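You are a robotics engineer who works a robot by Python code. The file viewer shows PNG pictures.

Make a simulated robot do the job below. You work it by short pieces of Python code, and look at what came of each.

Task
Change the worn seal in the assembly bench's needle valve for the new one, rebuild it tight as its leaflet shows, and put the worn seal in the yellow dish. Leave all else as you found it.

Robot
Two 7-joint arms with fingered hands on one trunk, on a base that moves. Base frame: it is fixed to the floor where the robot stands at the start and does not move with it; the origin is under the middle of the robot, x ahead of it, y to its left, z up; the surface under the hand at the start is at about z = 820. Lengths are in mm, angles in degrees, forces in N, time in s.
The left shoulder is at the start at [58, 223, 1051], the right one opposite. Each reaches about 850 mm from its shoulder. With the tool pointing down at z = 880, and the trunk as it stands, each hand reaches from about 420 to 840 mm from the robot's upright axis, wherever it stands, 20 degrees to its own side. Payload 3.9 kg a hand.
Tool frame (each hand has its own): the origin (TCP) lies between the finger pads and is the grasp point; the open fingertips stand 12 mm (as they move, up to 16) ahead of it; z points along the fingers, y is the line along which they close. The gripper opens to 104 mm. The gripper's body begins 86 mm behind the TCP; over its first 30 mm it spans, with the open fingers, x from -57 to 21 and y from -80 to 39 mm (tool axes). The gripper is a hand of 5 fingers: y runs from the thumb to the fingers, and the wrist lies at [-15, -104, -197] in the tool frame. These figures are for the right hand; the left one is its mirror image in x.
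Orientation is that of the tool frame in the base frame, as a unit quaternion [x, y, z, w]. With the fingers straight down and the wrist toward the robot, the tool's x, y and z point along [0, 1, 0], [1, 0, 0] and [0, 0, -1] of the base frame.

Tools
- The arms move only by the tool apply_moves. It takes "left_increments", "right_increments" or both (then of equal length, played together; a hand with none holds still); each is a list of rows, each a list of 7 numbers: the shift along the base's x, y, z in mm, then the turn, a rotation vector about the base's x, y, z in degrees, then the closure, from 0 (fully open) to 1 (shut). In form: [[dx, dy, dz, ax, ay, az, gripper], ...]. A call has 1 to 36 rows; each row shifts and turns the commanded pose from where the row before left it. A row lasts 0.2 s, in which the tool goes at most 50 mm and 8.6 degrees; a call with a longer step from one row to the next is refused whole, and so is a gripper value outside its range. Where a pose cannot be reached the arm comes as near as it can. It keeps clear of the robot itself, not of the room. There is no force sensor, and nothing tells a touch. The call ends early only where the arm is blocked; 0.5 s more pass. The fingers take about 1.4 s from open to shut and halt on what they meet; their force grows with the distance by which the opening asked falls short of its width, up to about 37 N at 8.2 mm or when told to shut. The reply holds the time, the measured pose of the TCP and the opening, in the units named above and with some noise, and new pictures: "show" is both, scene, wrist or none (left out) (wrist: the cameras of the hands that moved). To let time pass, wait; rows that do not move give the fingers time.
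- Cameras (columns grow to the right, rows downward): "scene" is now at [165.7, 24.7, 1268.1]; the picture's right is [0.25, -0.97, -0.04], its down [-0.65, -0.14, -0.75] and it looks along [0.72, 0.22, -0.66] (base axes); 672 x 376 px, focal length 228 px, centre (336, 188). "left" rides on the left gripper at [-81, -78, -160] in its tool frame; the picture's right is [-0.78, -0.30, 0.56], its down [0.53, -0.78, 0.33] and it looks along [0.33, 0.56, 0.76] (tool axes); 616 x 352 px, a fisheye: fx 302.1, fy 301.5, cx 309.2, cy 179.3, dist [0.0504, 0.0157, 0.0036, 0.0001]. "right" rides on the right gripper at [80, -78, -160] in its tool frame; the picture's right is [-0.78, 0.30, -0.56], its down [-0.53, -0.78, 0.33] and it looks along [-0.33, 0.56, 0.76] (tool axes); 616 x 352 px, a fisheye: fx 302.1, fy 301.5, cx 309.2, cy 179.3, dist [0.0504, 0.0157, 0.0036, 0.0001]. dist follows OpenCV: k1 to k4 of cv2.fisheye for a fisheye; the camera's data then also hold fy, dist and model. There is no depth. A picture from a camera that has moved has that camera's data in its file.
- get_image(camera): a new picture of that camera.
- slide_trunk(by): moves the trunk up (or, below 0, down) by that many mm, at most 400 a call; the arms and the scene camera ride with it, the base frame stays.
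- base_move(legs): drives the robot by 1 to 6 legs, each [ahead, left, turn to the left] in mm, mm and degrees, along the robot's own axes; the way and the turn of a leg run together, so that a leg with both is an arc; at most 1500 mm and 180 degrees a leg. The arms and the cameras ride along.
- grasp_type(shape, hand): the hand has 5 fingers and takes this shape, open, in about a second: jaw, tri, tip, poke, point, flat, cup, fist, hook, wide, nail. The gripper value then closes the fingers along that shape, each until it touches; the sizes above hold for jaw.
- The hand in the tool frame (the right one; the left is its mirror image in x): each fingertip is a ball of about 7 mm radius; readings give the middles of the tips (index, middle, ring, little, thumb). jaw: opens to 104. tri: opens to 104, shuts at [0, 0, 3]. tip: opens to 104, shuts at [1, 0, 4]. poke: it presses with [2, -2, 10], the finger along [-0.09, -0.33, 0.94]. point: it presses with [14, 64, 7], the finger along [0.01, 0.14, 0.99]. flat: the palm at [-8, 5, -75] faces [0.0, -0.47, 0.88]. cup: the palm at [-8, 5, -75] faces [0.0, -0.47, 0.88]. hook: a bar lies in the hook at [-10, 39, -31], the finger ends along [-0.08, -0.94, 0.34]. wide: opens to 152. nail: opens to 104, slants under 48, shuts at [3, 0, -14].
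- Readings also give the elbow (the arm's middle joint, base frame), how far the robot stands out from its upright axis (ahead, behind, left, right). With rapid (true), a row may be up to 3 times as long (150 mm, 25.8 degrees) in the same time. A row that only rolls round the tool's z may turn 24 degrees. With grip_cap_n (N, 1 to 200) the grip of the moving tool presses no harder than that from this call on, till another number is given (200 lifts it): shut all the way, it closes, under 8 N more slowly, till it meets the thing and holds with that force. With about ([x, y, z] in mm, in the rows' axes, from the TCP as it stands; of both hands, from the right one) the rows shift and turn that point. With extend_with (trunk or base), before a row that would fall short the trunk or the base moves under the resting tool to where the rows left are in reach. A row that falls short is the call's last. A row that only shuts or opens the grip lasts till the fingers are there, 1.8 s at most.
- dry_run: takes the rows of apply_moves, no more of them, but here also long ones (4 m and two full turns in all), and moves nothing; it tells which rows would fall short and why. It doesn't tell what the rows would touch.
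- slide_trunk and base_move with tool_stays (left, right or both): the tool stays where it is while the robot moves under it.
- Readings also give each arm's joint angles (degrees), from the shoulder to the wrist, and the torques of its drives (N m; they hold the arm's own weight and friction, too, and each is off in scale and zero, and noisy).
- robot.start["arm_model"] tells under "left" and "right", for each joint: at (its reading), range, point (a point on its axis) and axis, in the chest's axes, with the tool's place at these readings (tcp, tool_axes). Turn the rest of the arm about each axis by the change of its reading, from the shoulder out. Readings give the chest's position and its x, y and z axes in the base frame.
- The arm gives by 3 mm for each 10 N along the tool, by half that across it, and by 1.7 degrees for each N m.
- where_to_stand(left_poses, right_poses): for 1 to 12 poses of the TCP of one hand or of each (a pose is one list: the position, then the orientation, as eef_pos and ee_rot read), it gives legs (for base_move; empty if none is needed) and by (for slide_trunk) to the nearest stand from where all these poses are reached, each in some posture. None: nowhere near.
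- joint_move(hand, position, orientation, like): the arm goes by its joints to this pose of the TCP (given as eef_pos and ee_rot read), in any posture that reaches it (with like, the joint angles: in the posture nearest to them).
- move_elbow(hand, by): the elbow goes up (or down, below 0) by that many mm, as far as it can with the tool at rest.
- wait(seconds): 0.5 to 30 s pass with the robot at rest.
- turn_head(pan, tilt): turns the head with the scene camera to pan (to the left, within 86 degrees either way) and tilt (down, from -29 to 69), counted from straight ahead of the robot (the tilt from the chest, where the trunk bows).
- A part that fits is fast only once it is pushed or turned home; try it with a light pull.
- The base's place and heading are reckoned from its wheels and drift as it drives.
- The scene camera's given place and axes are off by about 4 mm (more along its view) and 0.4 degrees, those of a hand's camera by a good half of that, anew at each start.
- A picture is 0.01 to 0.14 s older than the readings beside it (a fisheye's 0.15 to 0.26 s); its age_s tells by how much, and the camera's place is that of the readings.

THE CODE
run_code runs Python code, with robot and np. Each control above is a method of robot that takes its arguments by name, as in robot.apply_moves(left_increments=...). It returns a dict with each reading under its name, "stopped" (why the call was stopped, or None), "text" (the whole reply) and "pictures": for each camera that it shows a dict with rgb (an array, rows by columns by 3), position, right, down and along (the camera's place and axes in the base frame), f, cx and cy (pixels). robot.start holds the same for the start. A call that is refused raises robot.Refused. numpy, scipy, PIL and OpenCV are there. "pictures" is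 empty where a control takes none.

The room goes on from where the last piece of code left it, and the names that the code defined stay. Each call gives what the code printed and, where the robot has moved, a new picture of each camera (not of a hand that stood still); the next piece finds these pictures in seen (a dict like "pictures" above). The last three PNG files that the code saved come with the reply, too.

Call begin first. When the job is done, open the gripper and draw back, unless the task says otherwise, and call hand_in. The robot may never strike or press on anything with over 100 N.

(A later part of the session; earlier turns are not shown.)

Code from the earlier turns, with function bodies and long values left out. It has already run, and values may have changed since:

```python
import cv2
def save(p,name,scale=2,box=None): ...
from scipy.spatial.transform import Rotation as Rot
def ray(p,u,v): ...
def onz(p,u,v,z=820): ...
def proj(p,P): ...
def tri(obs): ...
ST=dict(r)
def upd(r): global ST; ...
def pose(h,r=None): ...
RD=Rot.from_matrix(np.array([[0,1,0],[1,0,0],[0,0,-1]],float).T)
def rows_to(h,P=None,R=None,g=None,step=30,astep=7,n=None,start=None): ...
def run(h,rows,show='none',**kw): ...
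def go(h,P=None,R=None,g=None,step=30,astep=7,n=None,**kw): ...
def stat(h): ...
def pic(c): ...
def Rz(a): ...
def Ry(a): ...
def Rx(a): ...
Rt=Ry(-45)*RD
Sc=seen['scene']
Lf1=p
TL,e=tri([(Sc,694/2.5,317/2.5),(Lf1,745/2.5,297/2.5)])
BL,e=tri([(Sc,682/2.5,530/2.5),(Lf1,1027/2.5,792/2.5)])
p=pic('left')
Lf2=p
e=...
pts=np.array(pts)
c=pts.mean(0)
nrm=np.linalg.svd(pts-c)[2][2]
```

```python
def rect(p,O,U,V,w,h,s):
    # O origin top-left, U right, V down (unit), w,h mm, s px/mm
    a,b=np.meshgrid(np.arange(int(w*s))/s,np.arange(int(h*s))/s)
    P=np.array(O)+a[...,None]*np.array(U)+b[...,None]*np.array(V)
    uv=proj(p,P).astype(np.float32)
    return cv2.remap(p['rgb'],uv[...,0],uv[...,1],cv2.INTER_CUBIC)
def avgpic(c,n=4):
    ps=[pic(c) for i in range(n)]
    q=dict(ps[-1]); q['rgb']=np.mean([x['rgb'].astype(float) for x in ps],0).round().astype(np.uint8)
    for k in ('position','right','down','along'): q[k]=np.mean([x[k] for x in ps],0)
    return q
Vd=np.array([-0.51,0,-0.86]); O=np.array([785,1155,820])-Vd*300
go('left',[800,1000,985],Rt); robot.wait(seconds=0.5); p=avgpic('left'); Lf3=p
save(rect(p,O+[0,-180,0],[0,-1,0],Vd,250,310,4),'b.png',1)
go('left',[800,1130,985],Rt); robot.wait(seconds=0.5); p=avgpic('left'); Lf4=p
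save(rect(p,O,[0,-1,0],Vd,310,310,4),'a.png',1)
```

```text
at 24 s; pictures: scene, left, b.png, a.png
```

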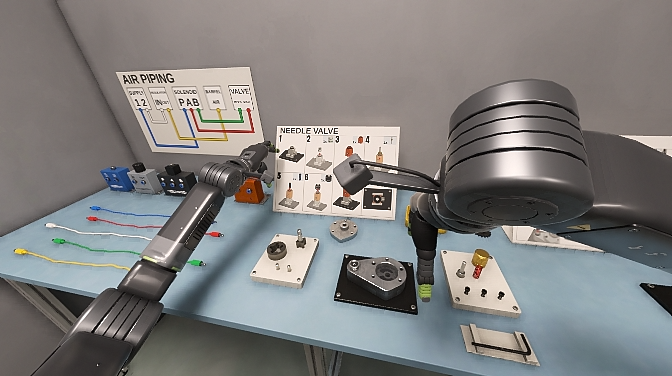

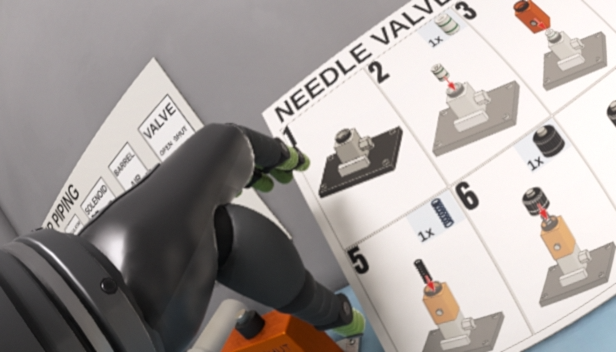

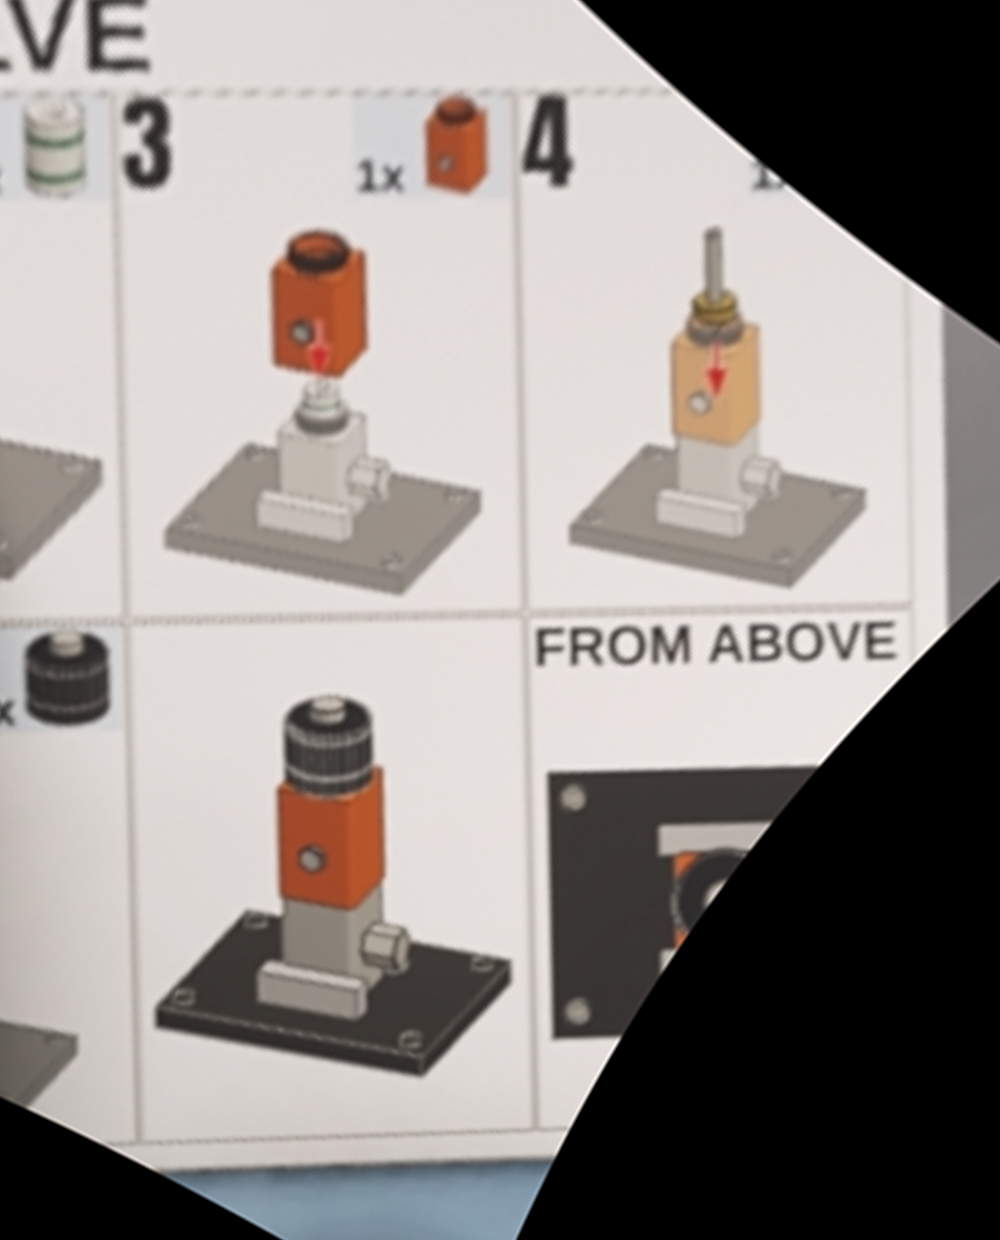

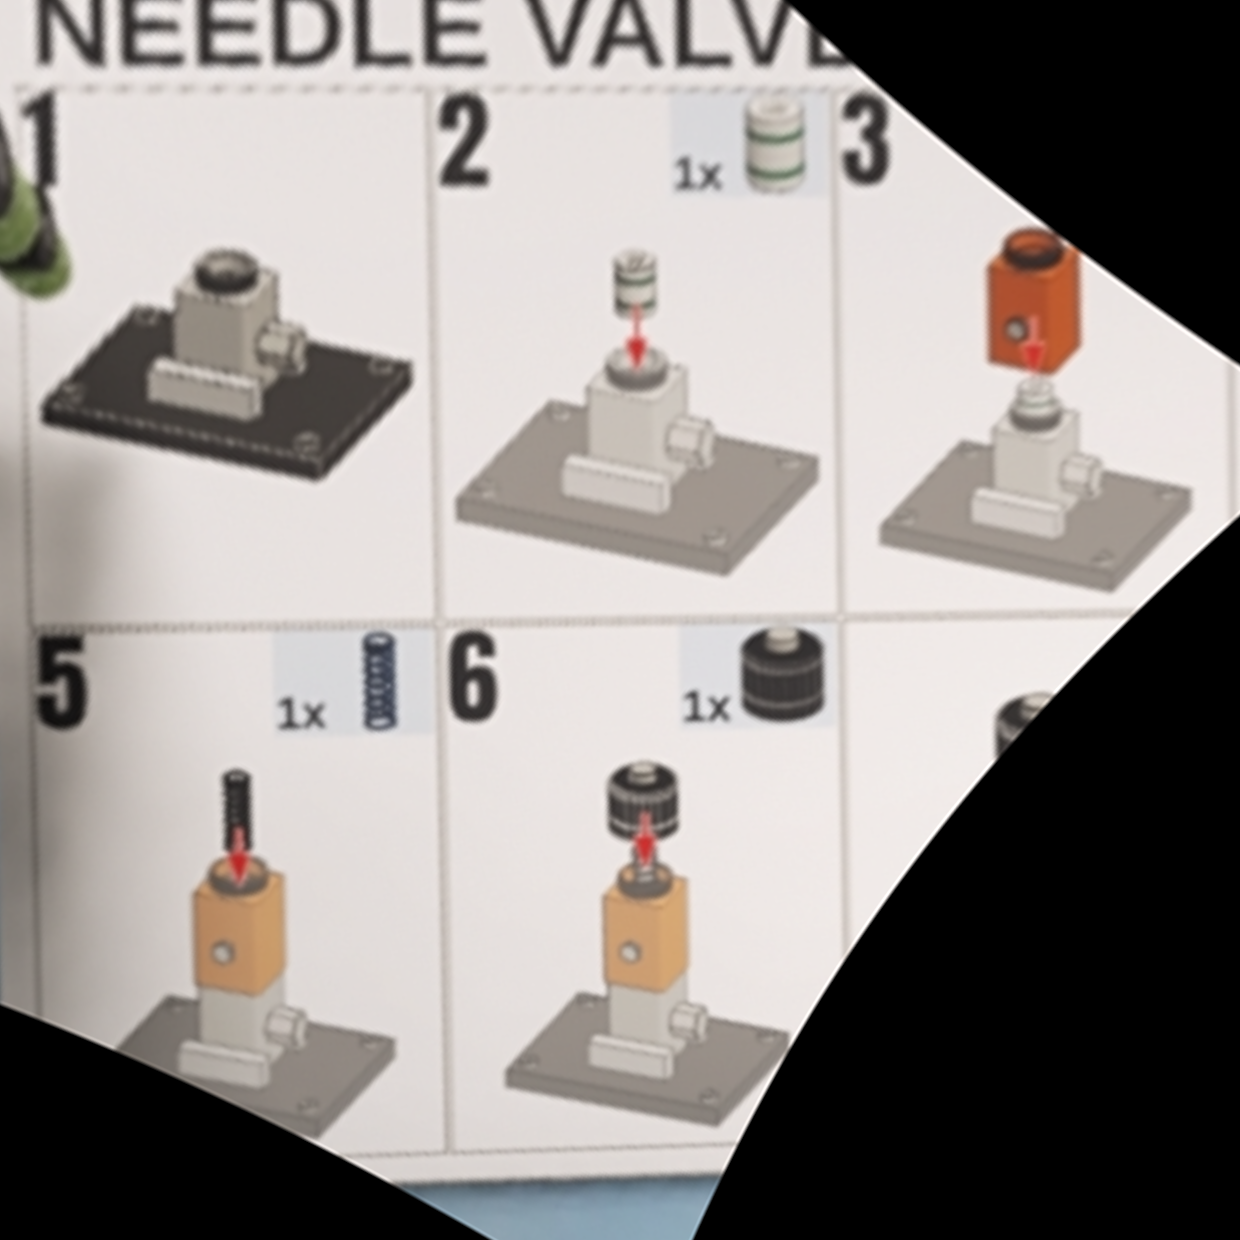

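```python
go('left',[830,930,1050],Rt); robot.wait(seconds=0.5); p=avgpic('left'); Lf5=p
save(rect(p,O+[0,-250,0],[0,-1,0],Vd,180,310,4),'a.png',1)
go('left',[780,900,960],Rt); robot.wait(seconds=0.5); p=avgpic('left'); Lf6=p
save(rect(p,O+[0,-250,0]+Vd*120,[0,-1,0],Vd,180,190,4),'b.png',1)
```

```text
at 28 s; pictures: scene, left, a.png, b.png
```

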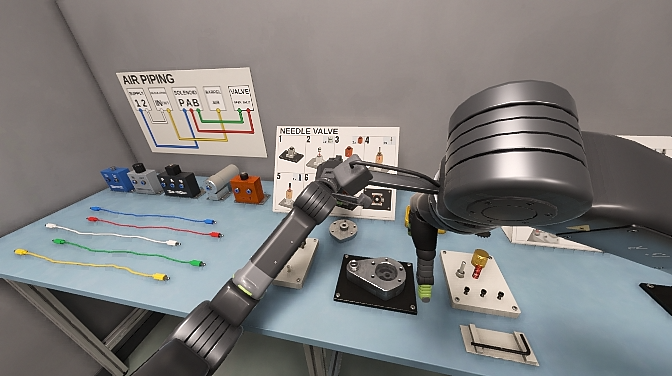

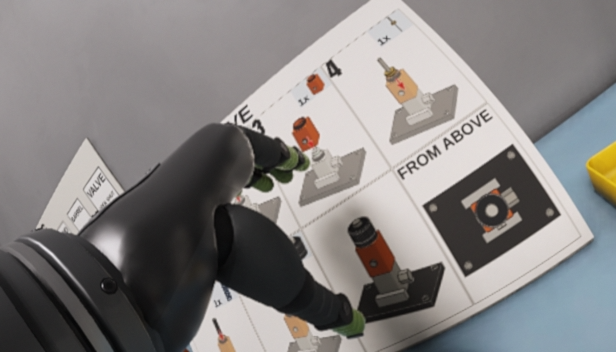

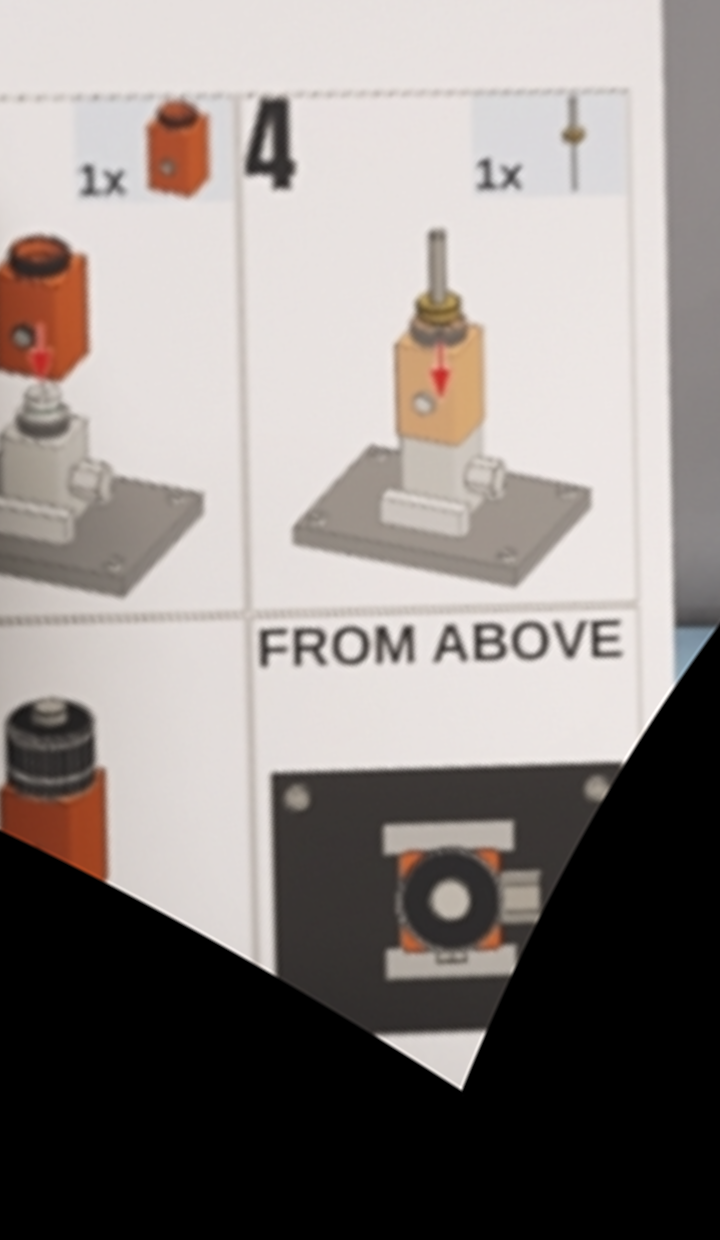

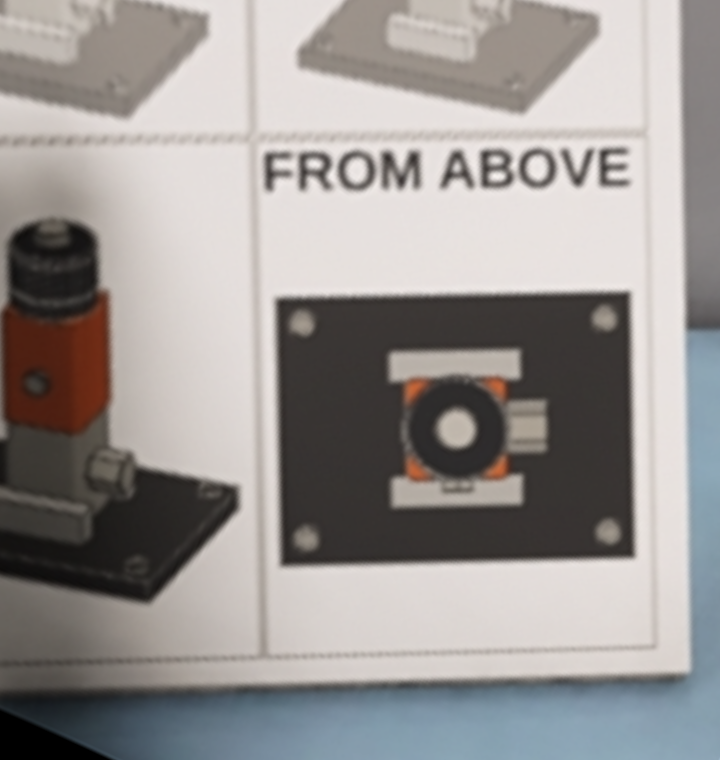

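```python
go('left',[680,1000,1030],Rt)
go('left',[520,1100,1060],RD)
go('right',[560,600,1040],RD); robot.wait(seconds=0.5); p=avgpic('right'); Rd1=p; save(p,'a.png',2.5)
stat('left');stat('right')
```

```text
left [ 522.  1097.2 1059.2] rv [ 0.1  0.1 -0.3] w 103.7 q [86.8, 52.0, -29.2, 103.2, 65.0, -111.6, 30.3] tq [11.1, 1.66, 3.16, 0.65, -0.27, 0.77, 0.02]
right [ 559.6  601.  1039.8] rv [-0.2  0.2  0.2] w 103.5 q [113.5, 41.1, -73.6, 101.3, -106.8, 94.0, -122.9] tq [18.19, 0.03, 6.28, -1.01, -0.54, -0.23, 0.08]
at 35 s; pictures: scene, right, left, a.png
```

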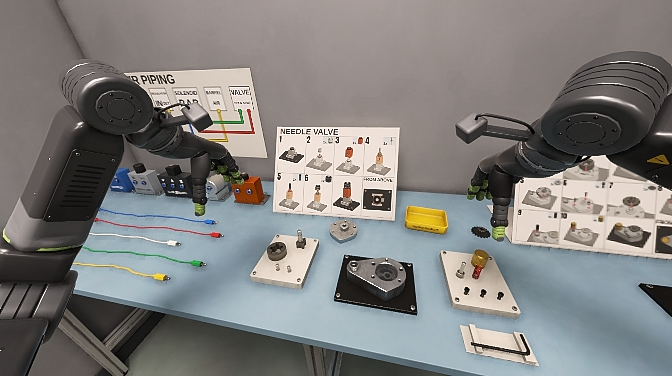

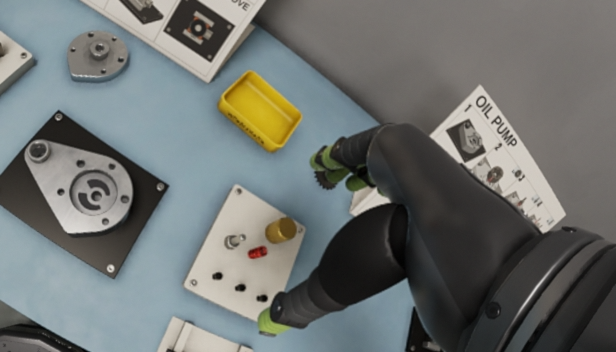

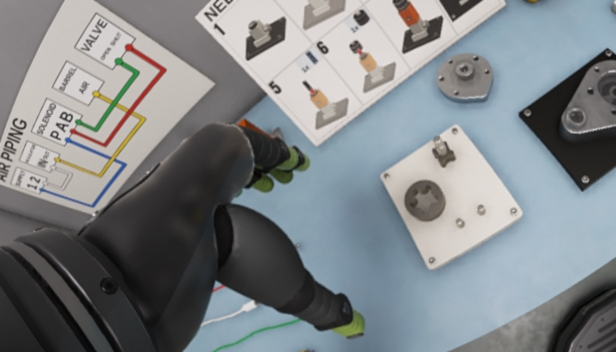

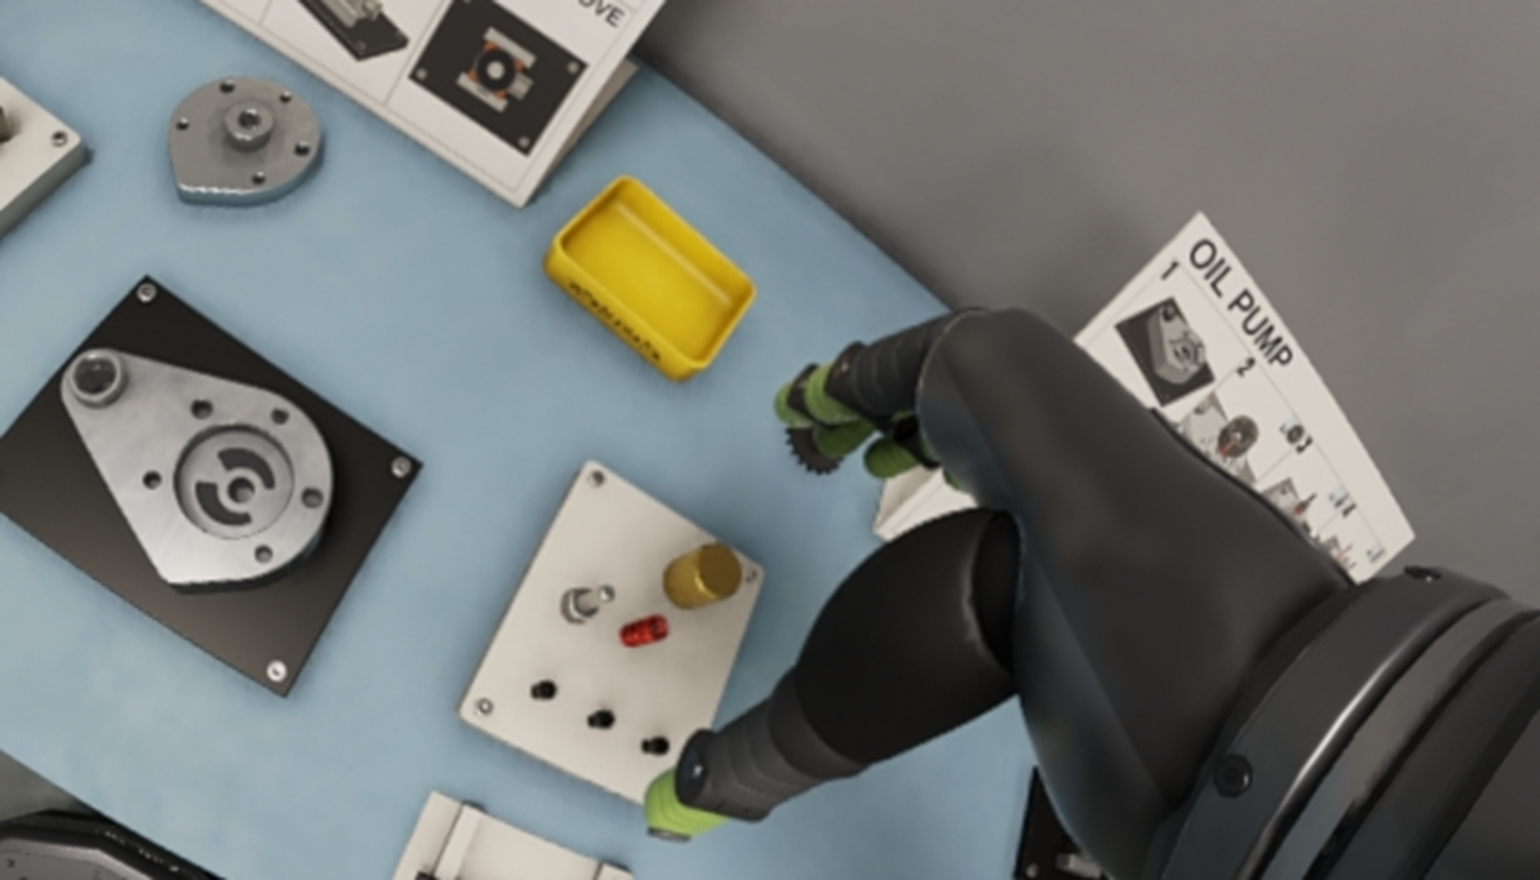

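```python
AM=robot.start['arm_model']
def fk_chest(h,q,full=False):
    m=AM[h]; R=np.eye(3); t=np.zeros(3); pts=[];axs=[]
    for i in range(7):
        a=np.array(m['axis'][i]);a=a/np.linalg.norm(a); p=np.array(m['point'][i])
        pts.append(R@p+t);axs.append(R@a)
        Ri=Rot.from_rotvec(a*np.radians(q[i]-m['at'][i])).as_matrix()
        t=t+R@(p-Ri@p); R=R@Ri
    P=R@np.array(m['tcp'])+t; Q=R@np.array(m['tool_axes']).T
    return (P,Q,np.array(pts),np.array(axs)) if full else (P,Q)
def chest(r=None):
    r=r or ST
    return np.array(r['chest position']),np.array(r['chest axes']).T
def fk(h,q,ch=None):
    c,C=ch or chest(); P,Q,pts,axs=fk_chest(h,q,True)
    return c+C@P,C@Q,c+pts@C.T,axs@C.T
for h in ('left','right'):
    P,Q,pts,axs=fk(h,ST[h+'_joint angles']); print(P-pose(h)[0],(Rot.from_matrix(Q)*pose(h)[1].inv()).as_rotvec(degrees=True)); print(pts)
def ik(h,P,R,q0,ch=None,it=60,margin=3):
    rg=np.array(AM[h]['range']); q=np.array(q0,float); Rm=R.as_matrix(); ch=ch or chest()
    for k in range(it):
        p,Q,pts,axs=fk(h,q,ch)
        e=np.r_[P-p,Rot.from_matrix(Rm@Q.T).as_rotvec()*200]
        if np.linalg.norm(e)<0.5: return q,True
        J=np.vstack([np.cross(axs,p-pts).T,axs.T*200])
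        w=np.ones(7)
        for rep in range(2):
            Jw=J*w
            dq=np.degrees(w*(Jw.T@np.linalg.solve(Jw@Jw.T+25*np.eye(6),e)))
            bad=((q+dq>rg[:,1]-margin)&(dq>0))|((q+dq<rg[:,0]+margin)&(dq<0))
            if not bad.any(): break
            w=np.where(bad,0.02,w)
        s=max(1,np.abs(dq).max()/20)
        q=np.clip(q+dq/s,rg[:,0]+margin,rg[:,1]-margin)
    return q,False
go('right',[450,560,1060],RD)
robot.turn_head(pan=0,tilt=35)
r=upd(robot.base_move(legs=[[0,-620,0]])); print(r['text'])
```

```text
[-2.  -1.7  1.8] [-0.  -0.1 -0.1]
[[  67.7  918.1 1051.4]
 [  67.6  987.6 1051.5]
 [ 126.6 1065.1 1038.1]
 [ 275.5 1240.  1022.4]
 [ 330.  1208.2 1098.5]
 [ 415.6 1111.  1258.2]
 [ 448.7 1110.8 1214.3]]
[-2.  -1.9  2.9] [ 0.2 -0.2 -0.1]
[[  67.9  611.  1051.2]
 [  67.9  541.5 1051.2]
 [ 139.9  476.9 1069. ]
 [ 318.6  340.8 1119. ]
 [ 372.8  411.7 1161.2]
 [ 452.9  584.  1239.9]
 [ 486.1  584.  1196. ]]
clock: 41.0
left_eef_pos: [521.1, 500.7, 1058.5]
left_ee_rot: [0.702, 0.712, -0.001, -0.001]
left_grip_width: 103.7
left_shape: jaw
left_fingertips: [[-5.9, 58.2, 3.6], [10.9, 59.2, 3.3], [27.8, 60.4, 0.2], [42.9, 57.9, -18.5], [0.3, -59.3, 2.4]]
left_joint angles: [86.8, 52.0, -29.2, 103.1, 64.9, -111.5, 30.2]
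left_joint torques: [11.43, 1.07, 3.23, 0.91, -0.25, 0.82, 0.07]
left_elbow: [271.3, 634.4, 1023.9]
right_eef_pos: [459.6, -37.2, 1058.2]
right_ee_rot: [0.7, 0.714, 0.002, -0.003]
right_grip_width: 103.6
right_shape: jaw
right_fingertips: [[6.1, 57.8, 2.2], [-11.3, 59.6, 4.1], [-28.5, 58.8, -0.1], [-42.5, 56.6, -19.4], [-0.3, -59.0, 2.5]]
right_joint angles: [116.9, 54.5, -66.5, 121.3, -96.0, 101.6, -115.9]
right_joint torques: [12.28, -0.63, 4.65, -2.3, -0.65, -0.25, 0.08]
right_elbow: [276.8, -314.4, 1121.9]
trunk travel left (down, up): [-175.0, 216.0]
robot x, y, heading: [14.4, 160.5, 1.2]
stands out: [589.0, 424.0, 556.0, 550.0]
chest position: [35.2, 159.4, 1055.6]
chest axes: [[0.9856, 0.0201, -0.1678], [-0.0207, 0.9998, -0.0014], [0.1677, 0.0049, 0.9858]]
head pan, tilt: [0.0, 35.0]
at 41 s; pictures: scene, right, left
```

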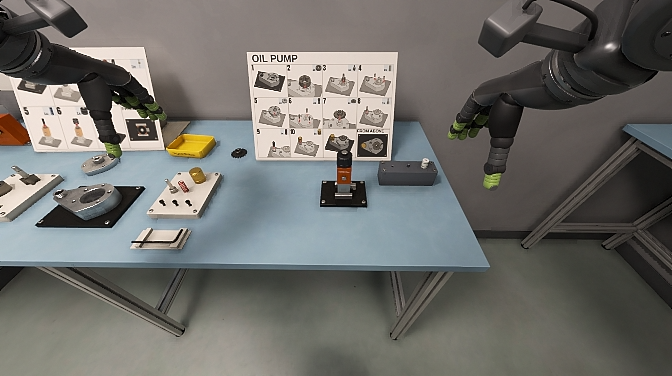

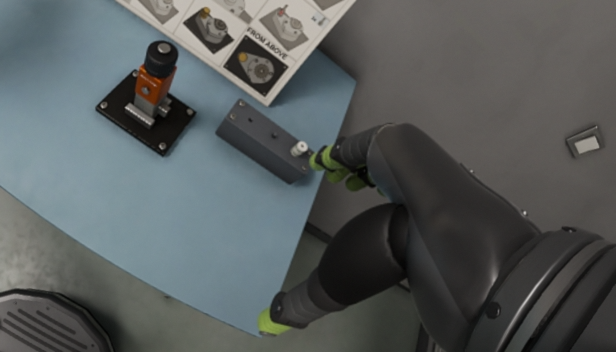

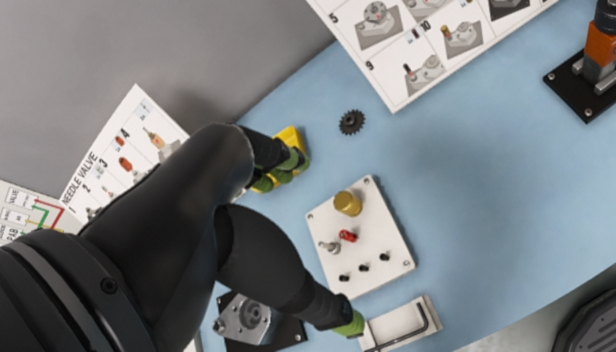

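```python
def yawrange(h,P,ch,q0,tilt=Rot.identity(),y0=0):
    q,ok=ik(h,np.array(P,float),Rz(y0)*tilt*RD,q0,ch,it=150)
    if not ok: return None
    out=[]
    for sg in (-1,1):
        qq=q.copy(); a=y0
        while abs(a-y0)<200:
            q2,ok=ik(h,np.array(P,float),Rz(a+sg*5)*tilt*RD,qq,ch,it=40)
            if not ok or np.abs(q2-qq).max()>25: break
            qq=q2;a+=sg*5
        out.append(a)
    return out,np.round(q)
c0,C0=chest()
for dx,dy,dz in [(0,0,0),(0,0,100),(0,0,200),(60,0,100),(0,100,100),(0,-100,100),(60,100,100)]:
    ch=(c0+[dx,dy,dz],C0)
    print((dx,dy,dz))
    for P in [(590,148,900),(590,148,960),(590,148,1060),(640,-20,920)]:
        print('   ',P,yawrange('right',P,ch,ST['right_joint angles'],y0=20))
```

```text
(0, 0, 0)
    (590, 148, 900) ([-105, 50], array([  99.,   25.,  -81.,   96., -119.,   76., -127.]))
    (590, 148, 960) ([-95, 50], array([ 105.,   24.,  -78.,   93., -113.,   80., -130.]))
    (590, 148, 1060) ([-80, 45], array([ 114.,   20.,  -73.,   84., -105.,   87., -136.]))
    (640, -20, 920) ([-115, 30], array([  98.,   44.,  -75.,   90., -108.,   71., -152.]))
(0, 0, 100)
    (590, 148, 900) ([-110, 50], array([  90.,   26.,  -87.,   96., -129.,   68., -123.]))
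    (590, 148, 960) ([-110, 50], array([  96.,   26.,  -83.,   96., -123.,   73., -125.]))
    (590, 148, 1060) ([-95, 50], array([ 105.,   24.,  -78.,   93., -113.,   80., -130.]))
    (640, -20, 920) ([-125, 30], array([  89.,   45.,  -80.,   91., -116.,   60., -149.]))
(0, 0, 200)
    (590, 148, 900) ([-100, 50], array([  81.,   24.,  -91.,   90., -139.,   59., -120.]))
    (590, 148, 960) ([-110, 50], array([  86.,   25.,  -89.,   94., -133.,   64., -122.]))
    (590, 148, 1060) ([-110, 50], array([  96.,   26.,  -83.,   96., -123.,   73., -125.]))
    (640, -20, 920) ([-115, 30], array([  81.,   43.,  -85.,   86., -123.,   48., -146.]))
(60, 0, 100)
    (590, 148, 900) ([-180, 60], array([  90.,   29.,  -88.,  109., -133.,   73., -114.]))
    (590, 148, 960) ([-180, 60], array([  96.,   29.,  -84.,  110., -125.,   78., -115.]))
    (590, 148, 1060) ([-120, 55], array([ 106.,   27.,  -78.,  107., -112.,   84., -120.]))
    (640, -20, 920) ([-180, 40], array([  88.,   52.,  -80.,  106., -120.,   62., -140.]))
(0, 100, 100)
    (590, 148, 900) ([-150, 45], array([  88.,   41.,  -83.,  102., -126.,   64., -132.]))
    (590, 148, 960) ([-140, 45], array([  93.,   41.,  -80.,  103., -119.,   70., -134.]))
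    (590, 148, 1060) ([-115, 40], array([ 103.,   39.,  -75.,  100., -109.,   79., -138.]))
    (640, -20, 920) ([-135, 20], array([  87.,   55.,  -78.,   88., -106.,   56., -164.]))
(0, -100, 100)
    (590, 148, 900) ([-60, 55], array([  92.,    9.,  -89.,   83., -129.,   69., -118.]))
    (590, 148, 960) ([-60, 55], array([  98.,    9.,  -86.,   84., -124.,   73., -120.]))
    (590, 148, 1060) ([-55, 55], array([ 107.,    8.,  -80.,   81., -115.,   80., -125.]))
    (640, -20, 920) ([-105, 40], array([  91.,   32.,  -83.,   88., -122.,   64., -138.]))
(60, 100, 100)
    (590, 148, 900) ([-180, 50], array([  86.,   46.,  -84.,  116., -130.,   68., -124.]))
    (590, 148, 960) ([-180, 50], array([  93.,   46.,  -80.,  117., -122.,   74., -126.]))
    (590, 148, 1060) ([-150, 50], array([ 103.,   44.,  -74.,  113., -109.,   82., -130.]))
    (640, -20, 920) ([-180, 25], array([  86.,   64.,  -78.,  103., -110.,   56., -156.]))
at 41 s; pictures: none, as the robot has not moved
```

```python
r=upd(robot.base_move(legs=[[50,0,0]]))
r=upd(robot.slide_trunk(by=50)); print(r['text'])
go('right',[600,-60,1000],RD); robot.wait(seconds=0.5); p=avgpic('right'); save(p,'a.png',2.5); V1=p
stat('right')
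```

```text
clock: 43.9
left_eef_pos: [570.2, 501.1, 1107.2]
left_ee_rot: [0.702, 0.712, -0.003, -0.001]
left_grip_width: 103.7
left_shape: jaw
left_fingertips: [[-5.9, 58.2, 3.6], [10.9, 59.2, 3.3], [27.8, 60.4, 0.2], [42.9, 57.9, -18.5], [0.3, -59.3, 2.4]]
left_joint angles: [80.4, 47.0, -25.1, 99.6, 58.8, -113.2, 26.2]
left_joint torques: [12.22, 2.22, 3.18, 1.31, -0.13, 0.73, 0.07]
left_elbow: [322.0, 622.8, 1063.7]
right_eef_pos: [509.7, -36.8, 1109.3]
right_ee_rot: [0.7, 0.714, 0.002, -0.005]
right_grip_width: 103.6
right_shape: jaw
right_fingertips: [[6.1, 57.8, 2.2], [-11.3, 59.6, 4.1], [-28.5, 58.8, -0.1], [-42.5, 56.6, -19.4], [-0.3, -59.0, 2.5]]
right_joint angles: [102.9, 50.6, -56.5, 118.4, -102.0, 106.6, -119.1]
right_joint torques: [14.61, 0.2, 4.64, -1.52, -0.46, -0.21, 0.13]
right_elbow: [332.3, -298.6, 1143.1]
trunk travel left (down, up): [-225.0, 166.0]
robot x, y, heading: [64.8, 156.5, 1.2]
stands out: [589.0, 404.0, 536.0, 541.0]
chest position: [65.3, 160.0, 1108.4]
chest axes: [[0.9946, 0.0204, -0.1017], [-0.0205, 0.9998, -0.0003], [0.1017, 0.0024, 0.9948]]
head pan, tilt: [0.0, 35.0]
right [598.5 -57.3 999.5] rv [-0.2 -0.3  0.1] w 103.6 q [91.6, 52.6, -67.5, 110.3, -117.1, 87.9, -125.8] tq [16.69, 1.93, 6.77, 0.22, -0.65, -0.42, 0.22]
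at 46 s; pictures: scene, right, left, a.png
```

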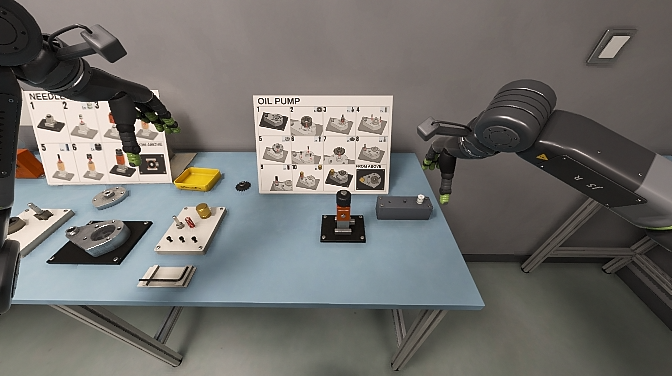

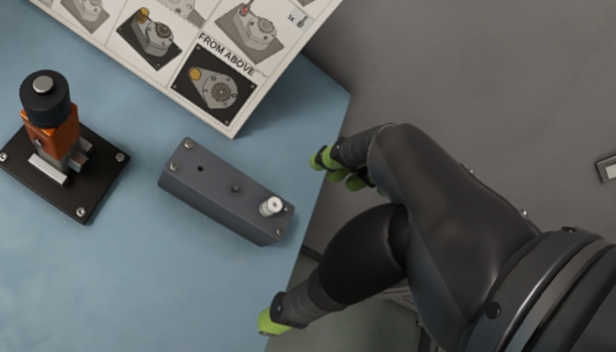

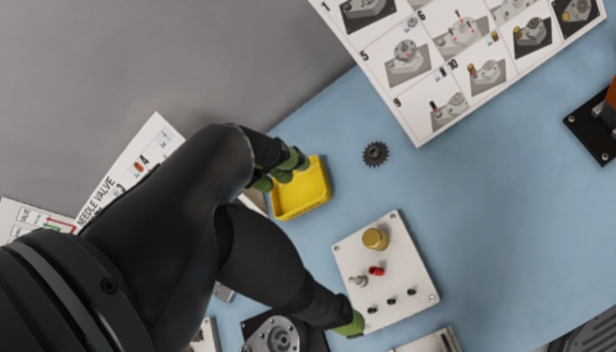

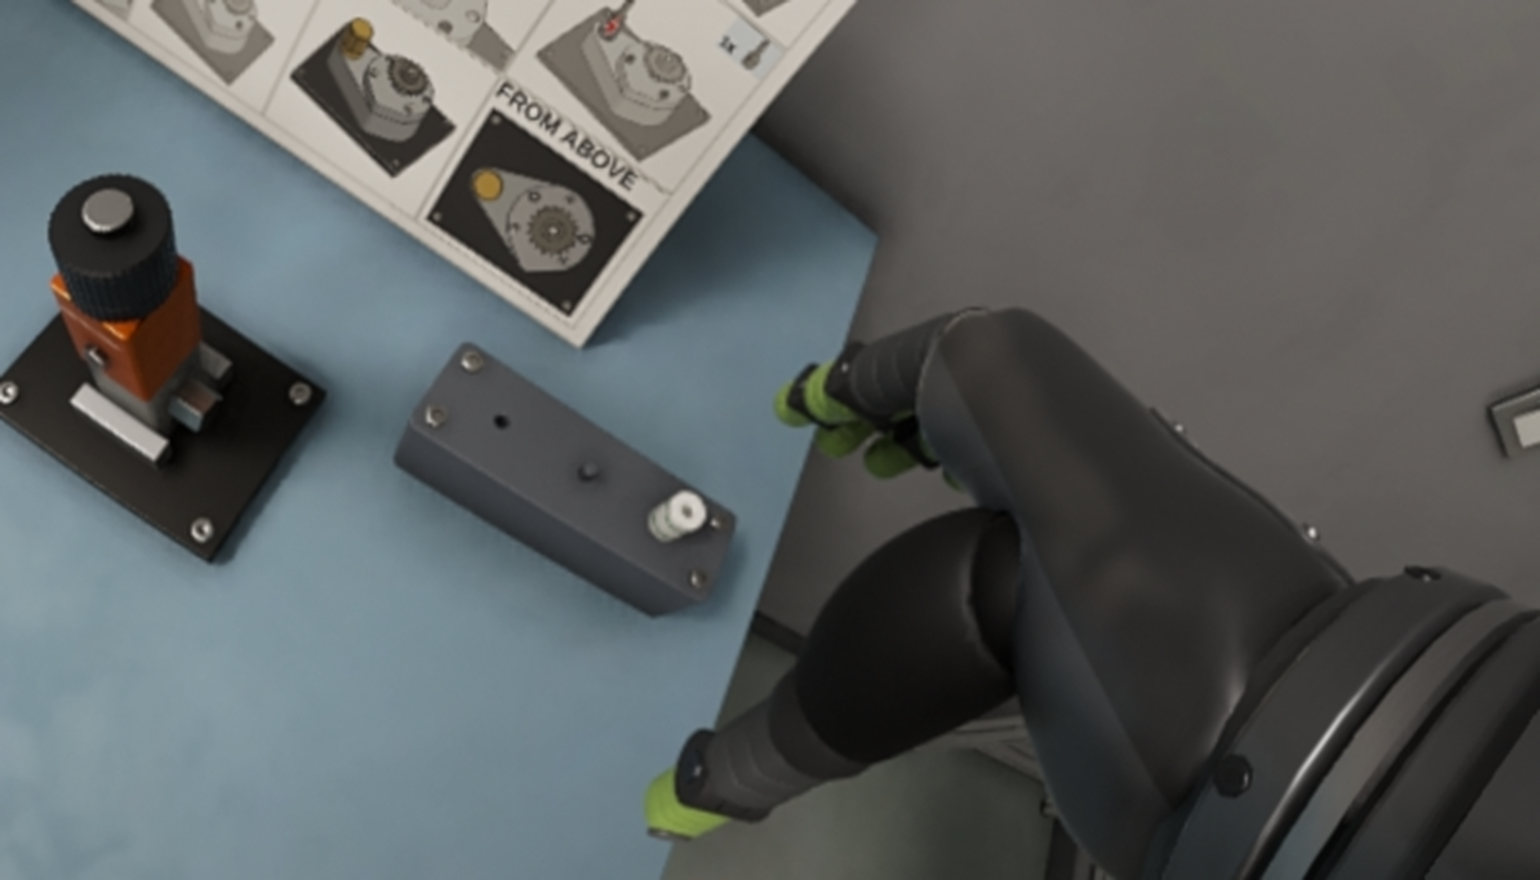

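```python
VR=[]
def view(h,P,R,lst,n=3):
    r=go(h,P,R,step=40,astep=8); r=upd(robot.wait(seconds=0.6)); p=avgpic(h,n); p['tcp']=pose(h); lst.append(p); return p
for P,R in [((600,-60,1000),RD),((640,0,1010),RD),((560,-100,1010),Rz(30)*RD),((660,-20,1010),Rz(35)*RD),((560,-20,1010),Rz(-40)*RD),((520,60,1010),Rz(-80)*RD),((600,-60,980),Ry(-30)*RD),((560,-40,1010),Rx(20)*RD),((660,-60,1060),Rz(-10)*Rx(-15)*RD)]:
    rows=rows_to('right',P,R,step=40,astep=8)
    t=robot.dry_run(right_increments=rows)['text']
    if 'every row is in reach' not in t: print(P,t); continue
    view('right',P,R,VR); stat('right')
def sheet(ims,name,cols=3,scale=1):
    ims=[i['rgb'] if isinstance(i,dict) else np.asarray(i) for i in ims]
    h=max(i.shape[0] for i in ims); w=max(i.shape[1] for i in ims)
    rws=-(-len(ims)//cols); S=np.zeros((rws*h,cols*w,3),np.uint8)
    for k,i in enumerate(ims): S[(k//cols)*h:(k//cols)*h+i.shape[0],(k%cols)*w:(k%cols)*w+i.shape[1]]=i
    save(S,name,scale)
sheet(VR,'a.png')
```

```text
right [600.6 -61.5 999.5] rv [-0.3  0.2  0.2] w 103.6 q [91.8, 52.5, -67.4, 109.2, -116.5, 87.9, -126.9] tq [16.25, 0.95, 6.21, -0.26, -0.6, -0.41, 0.11]
right [ 637.6    3.  1011.8] rv [ 0.3 -0.3  0. ] w 103.6 q [94.3, 40.0, -69.2, 99.7, -119.6, 89.3, -124.3] tq [18.93, 1.51, 5.97, 0.6, -0.54, -0.37, 0.09]
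right [ 559.6 -100.7 1007.7] rv [-0.1  0.2 29.6] w 103.6 q [87.5, 65.8, -60.6, 109.9, -95.2, 76.1, -165.0] tq [14.09, 1.69, 6.12, -0.29, -0.1, -0.52, 0.16]
right [ 658.7  -23.2 1013.3] rv [ 0.  -0.2 35.2] w 103.6 q [95.0, 44.9, -69.4, 87.0, -96.6, 73.1, -172.5] tq [19.49, 1.39, 6.92, 0.55, -0.06, -0.59, 0.12]
right [ 563.1  -20.  1009.3] rv [  0.2  -0.2 -40.1] w 103.6 q [106.9, 38.9, -85.2, 111.1, -113.5, 110.7, -74.6] tq [17.51, 1.04, 5.61, -0.69, -0.58, 0.18, 0.05]
right [ 521.9   61.4 1012.1] rv [  0.3   0.1 -79.8] w 103.6 q [121.6, 16.1, -103.7, 96.0, -81.2, 115.4, -26.2] tq [18.0, 2.19, 4.72, -2.1, -0.26, 0.63, 0.11]
right [598.  -60.4 976.1] rv [ -0.3 -30.   -0.2] w 103.6 q [125.8, 59.0, -127.0, 130.9, -158.0, 63.3, -81.3] tq [13.28, -4.01, 5.81, -0.49, -0.8, 0.16, 0.13]
right [ 561.   -41.7 1010.9] rv [20.4 -0.2  0.2] w 103.6 q [136.0, 63.0, -120.8, 117.2, -93.8, 50.8, -114.9] tq [13.24, -5.38, 5.89, -1.5, -0.34, -0.57, 0.14]
right [ 658.9  -58.1 1060.3] rv [-14.9   1.7 -10.3] w 103.6 q [137.1, 30.2, -124.2, 87.9, -94.1, 74.8, -121.0] tq [19.13, -0.71, 5.03, -3.6, -0.58, -0.13, 0.19]
at 65 s; pictures: scene, right, a.png
```

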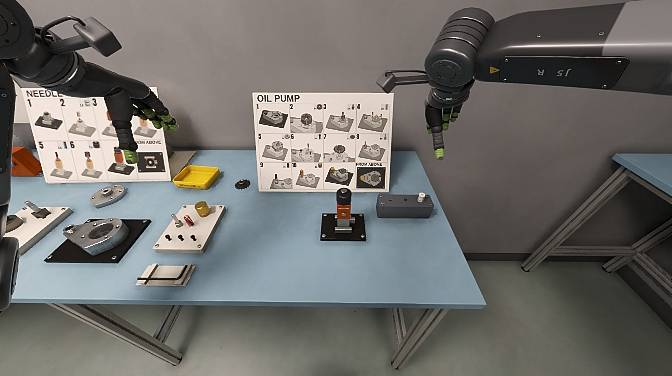

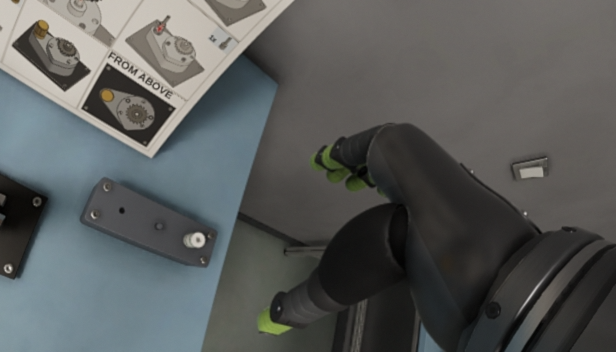

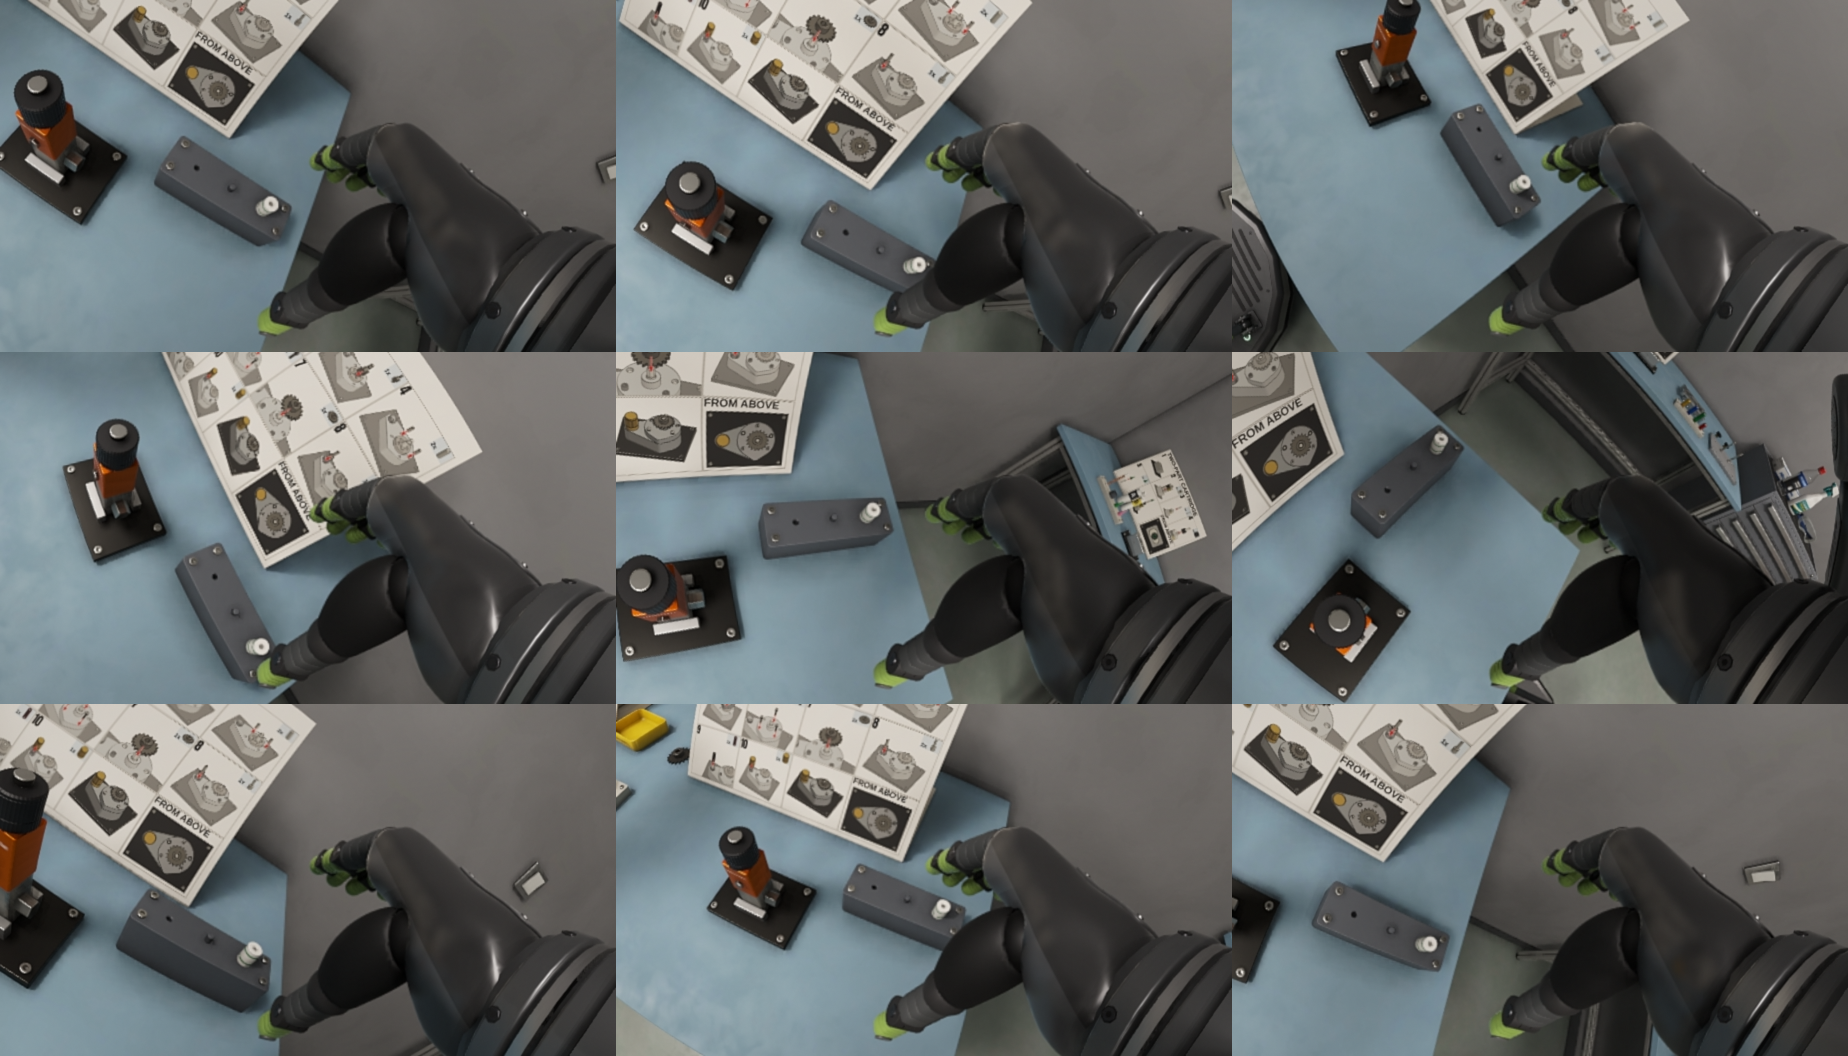

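```python
def sp(k,u,v): return (VR[k],u-616*(k%3),v-352*(k//3))
F={}
F['pFR']=tri([sp(0,77,211),sp(1,728,279),sp(3,98,549),sp(4,731,632),sp(5,1400,612)])
F['pBR']=tri([sp(0,116,157),sp(1,762,219),sp(3,157,527),sp(4,719,564),sp(5,1350,568)])
F['pFL']=tri([sp(1,644,226),sp(3,70,468),sp(4,629,651),sp(5,1342,691)])
F['hole']=tri([sp(0,196,167),sp(1,846,232),sp(3,214,576),sp(4,796,522),sp(5,1387,490)])
F['hBL']=tri([sp(0,185,144),sp(1,832,208),sp(3,218,551),sp(4,770,508)])
F['hFL']=tri([sp(0,170,165),sp(1,818,233),sp(3,193,565),sp(4,773,539)])
F['hFR']=tri([sp(0,275,231),sp(4,885,529),sp(8,1437,963)])
F['seal']=tri([sp(0,271,204),sp(1,919,264),sp(3,261,646),sp(4,874,510),sp(5,1440,438)])
F['knob']=tri([sp(0,40,83),sp(1,690,182),sp(3,118,431),sp(4,640,579),sp(5,1338,620)])
F['peg']=tri([sp(0,232,187),sp(1,880,250),sp(3,236,611),sp(4,834,517),sp(5,1414,465)])
for k,v in F.items(): print(k,*v)
def patch(p,X,half=12,s=6):
    return rect(p,np.array(X)+[half,half,0],[0,-1,0],[-1,0,0],2*half,2*half,s)
names=['pFR','pBR','pFL','hole','hBL','hFL','hFR','seal','knob','peg']
sheet([patch(p,F[n][0]) for n in names for p in VR],'a.png',cols=len(VR))
```

```text
pFR [568.   97.3 833.4] [1.1 2.2 0.7 1.4 1.1]
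pBR [638.7  97.4 835.3] [1.8 2.7 1.1 0.5 1.5]
pFL [567.2 197.8 837.7] [0.9 1.4 0.9 0.6]
hole [662.9  16.8 872.9] [0.8 1.3 1.7 1.6 0.8]
hBL [682.1  40.4 865.5] [1.  1.3 1.1 2.3]
hFL [652.4  39.9 858.3] [2.1 1.6 2.1 0.7]
hFR [650.6 -94.8 864.2] [1.1 2.  2.1]
seal [664.6 -67.5 891. ] [1.1 1.6 1.4 1.6 1.7]
knob [604.4 147.4 958.8] [2.  1.4 1.3 0.5 0.6]
peg [663.6 -25.1 877.3] [1.  1.9 0.4 1.  0.8]
at 65 s; pictures: a.png
```

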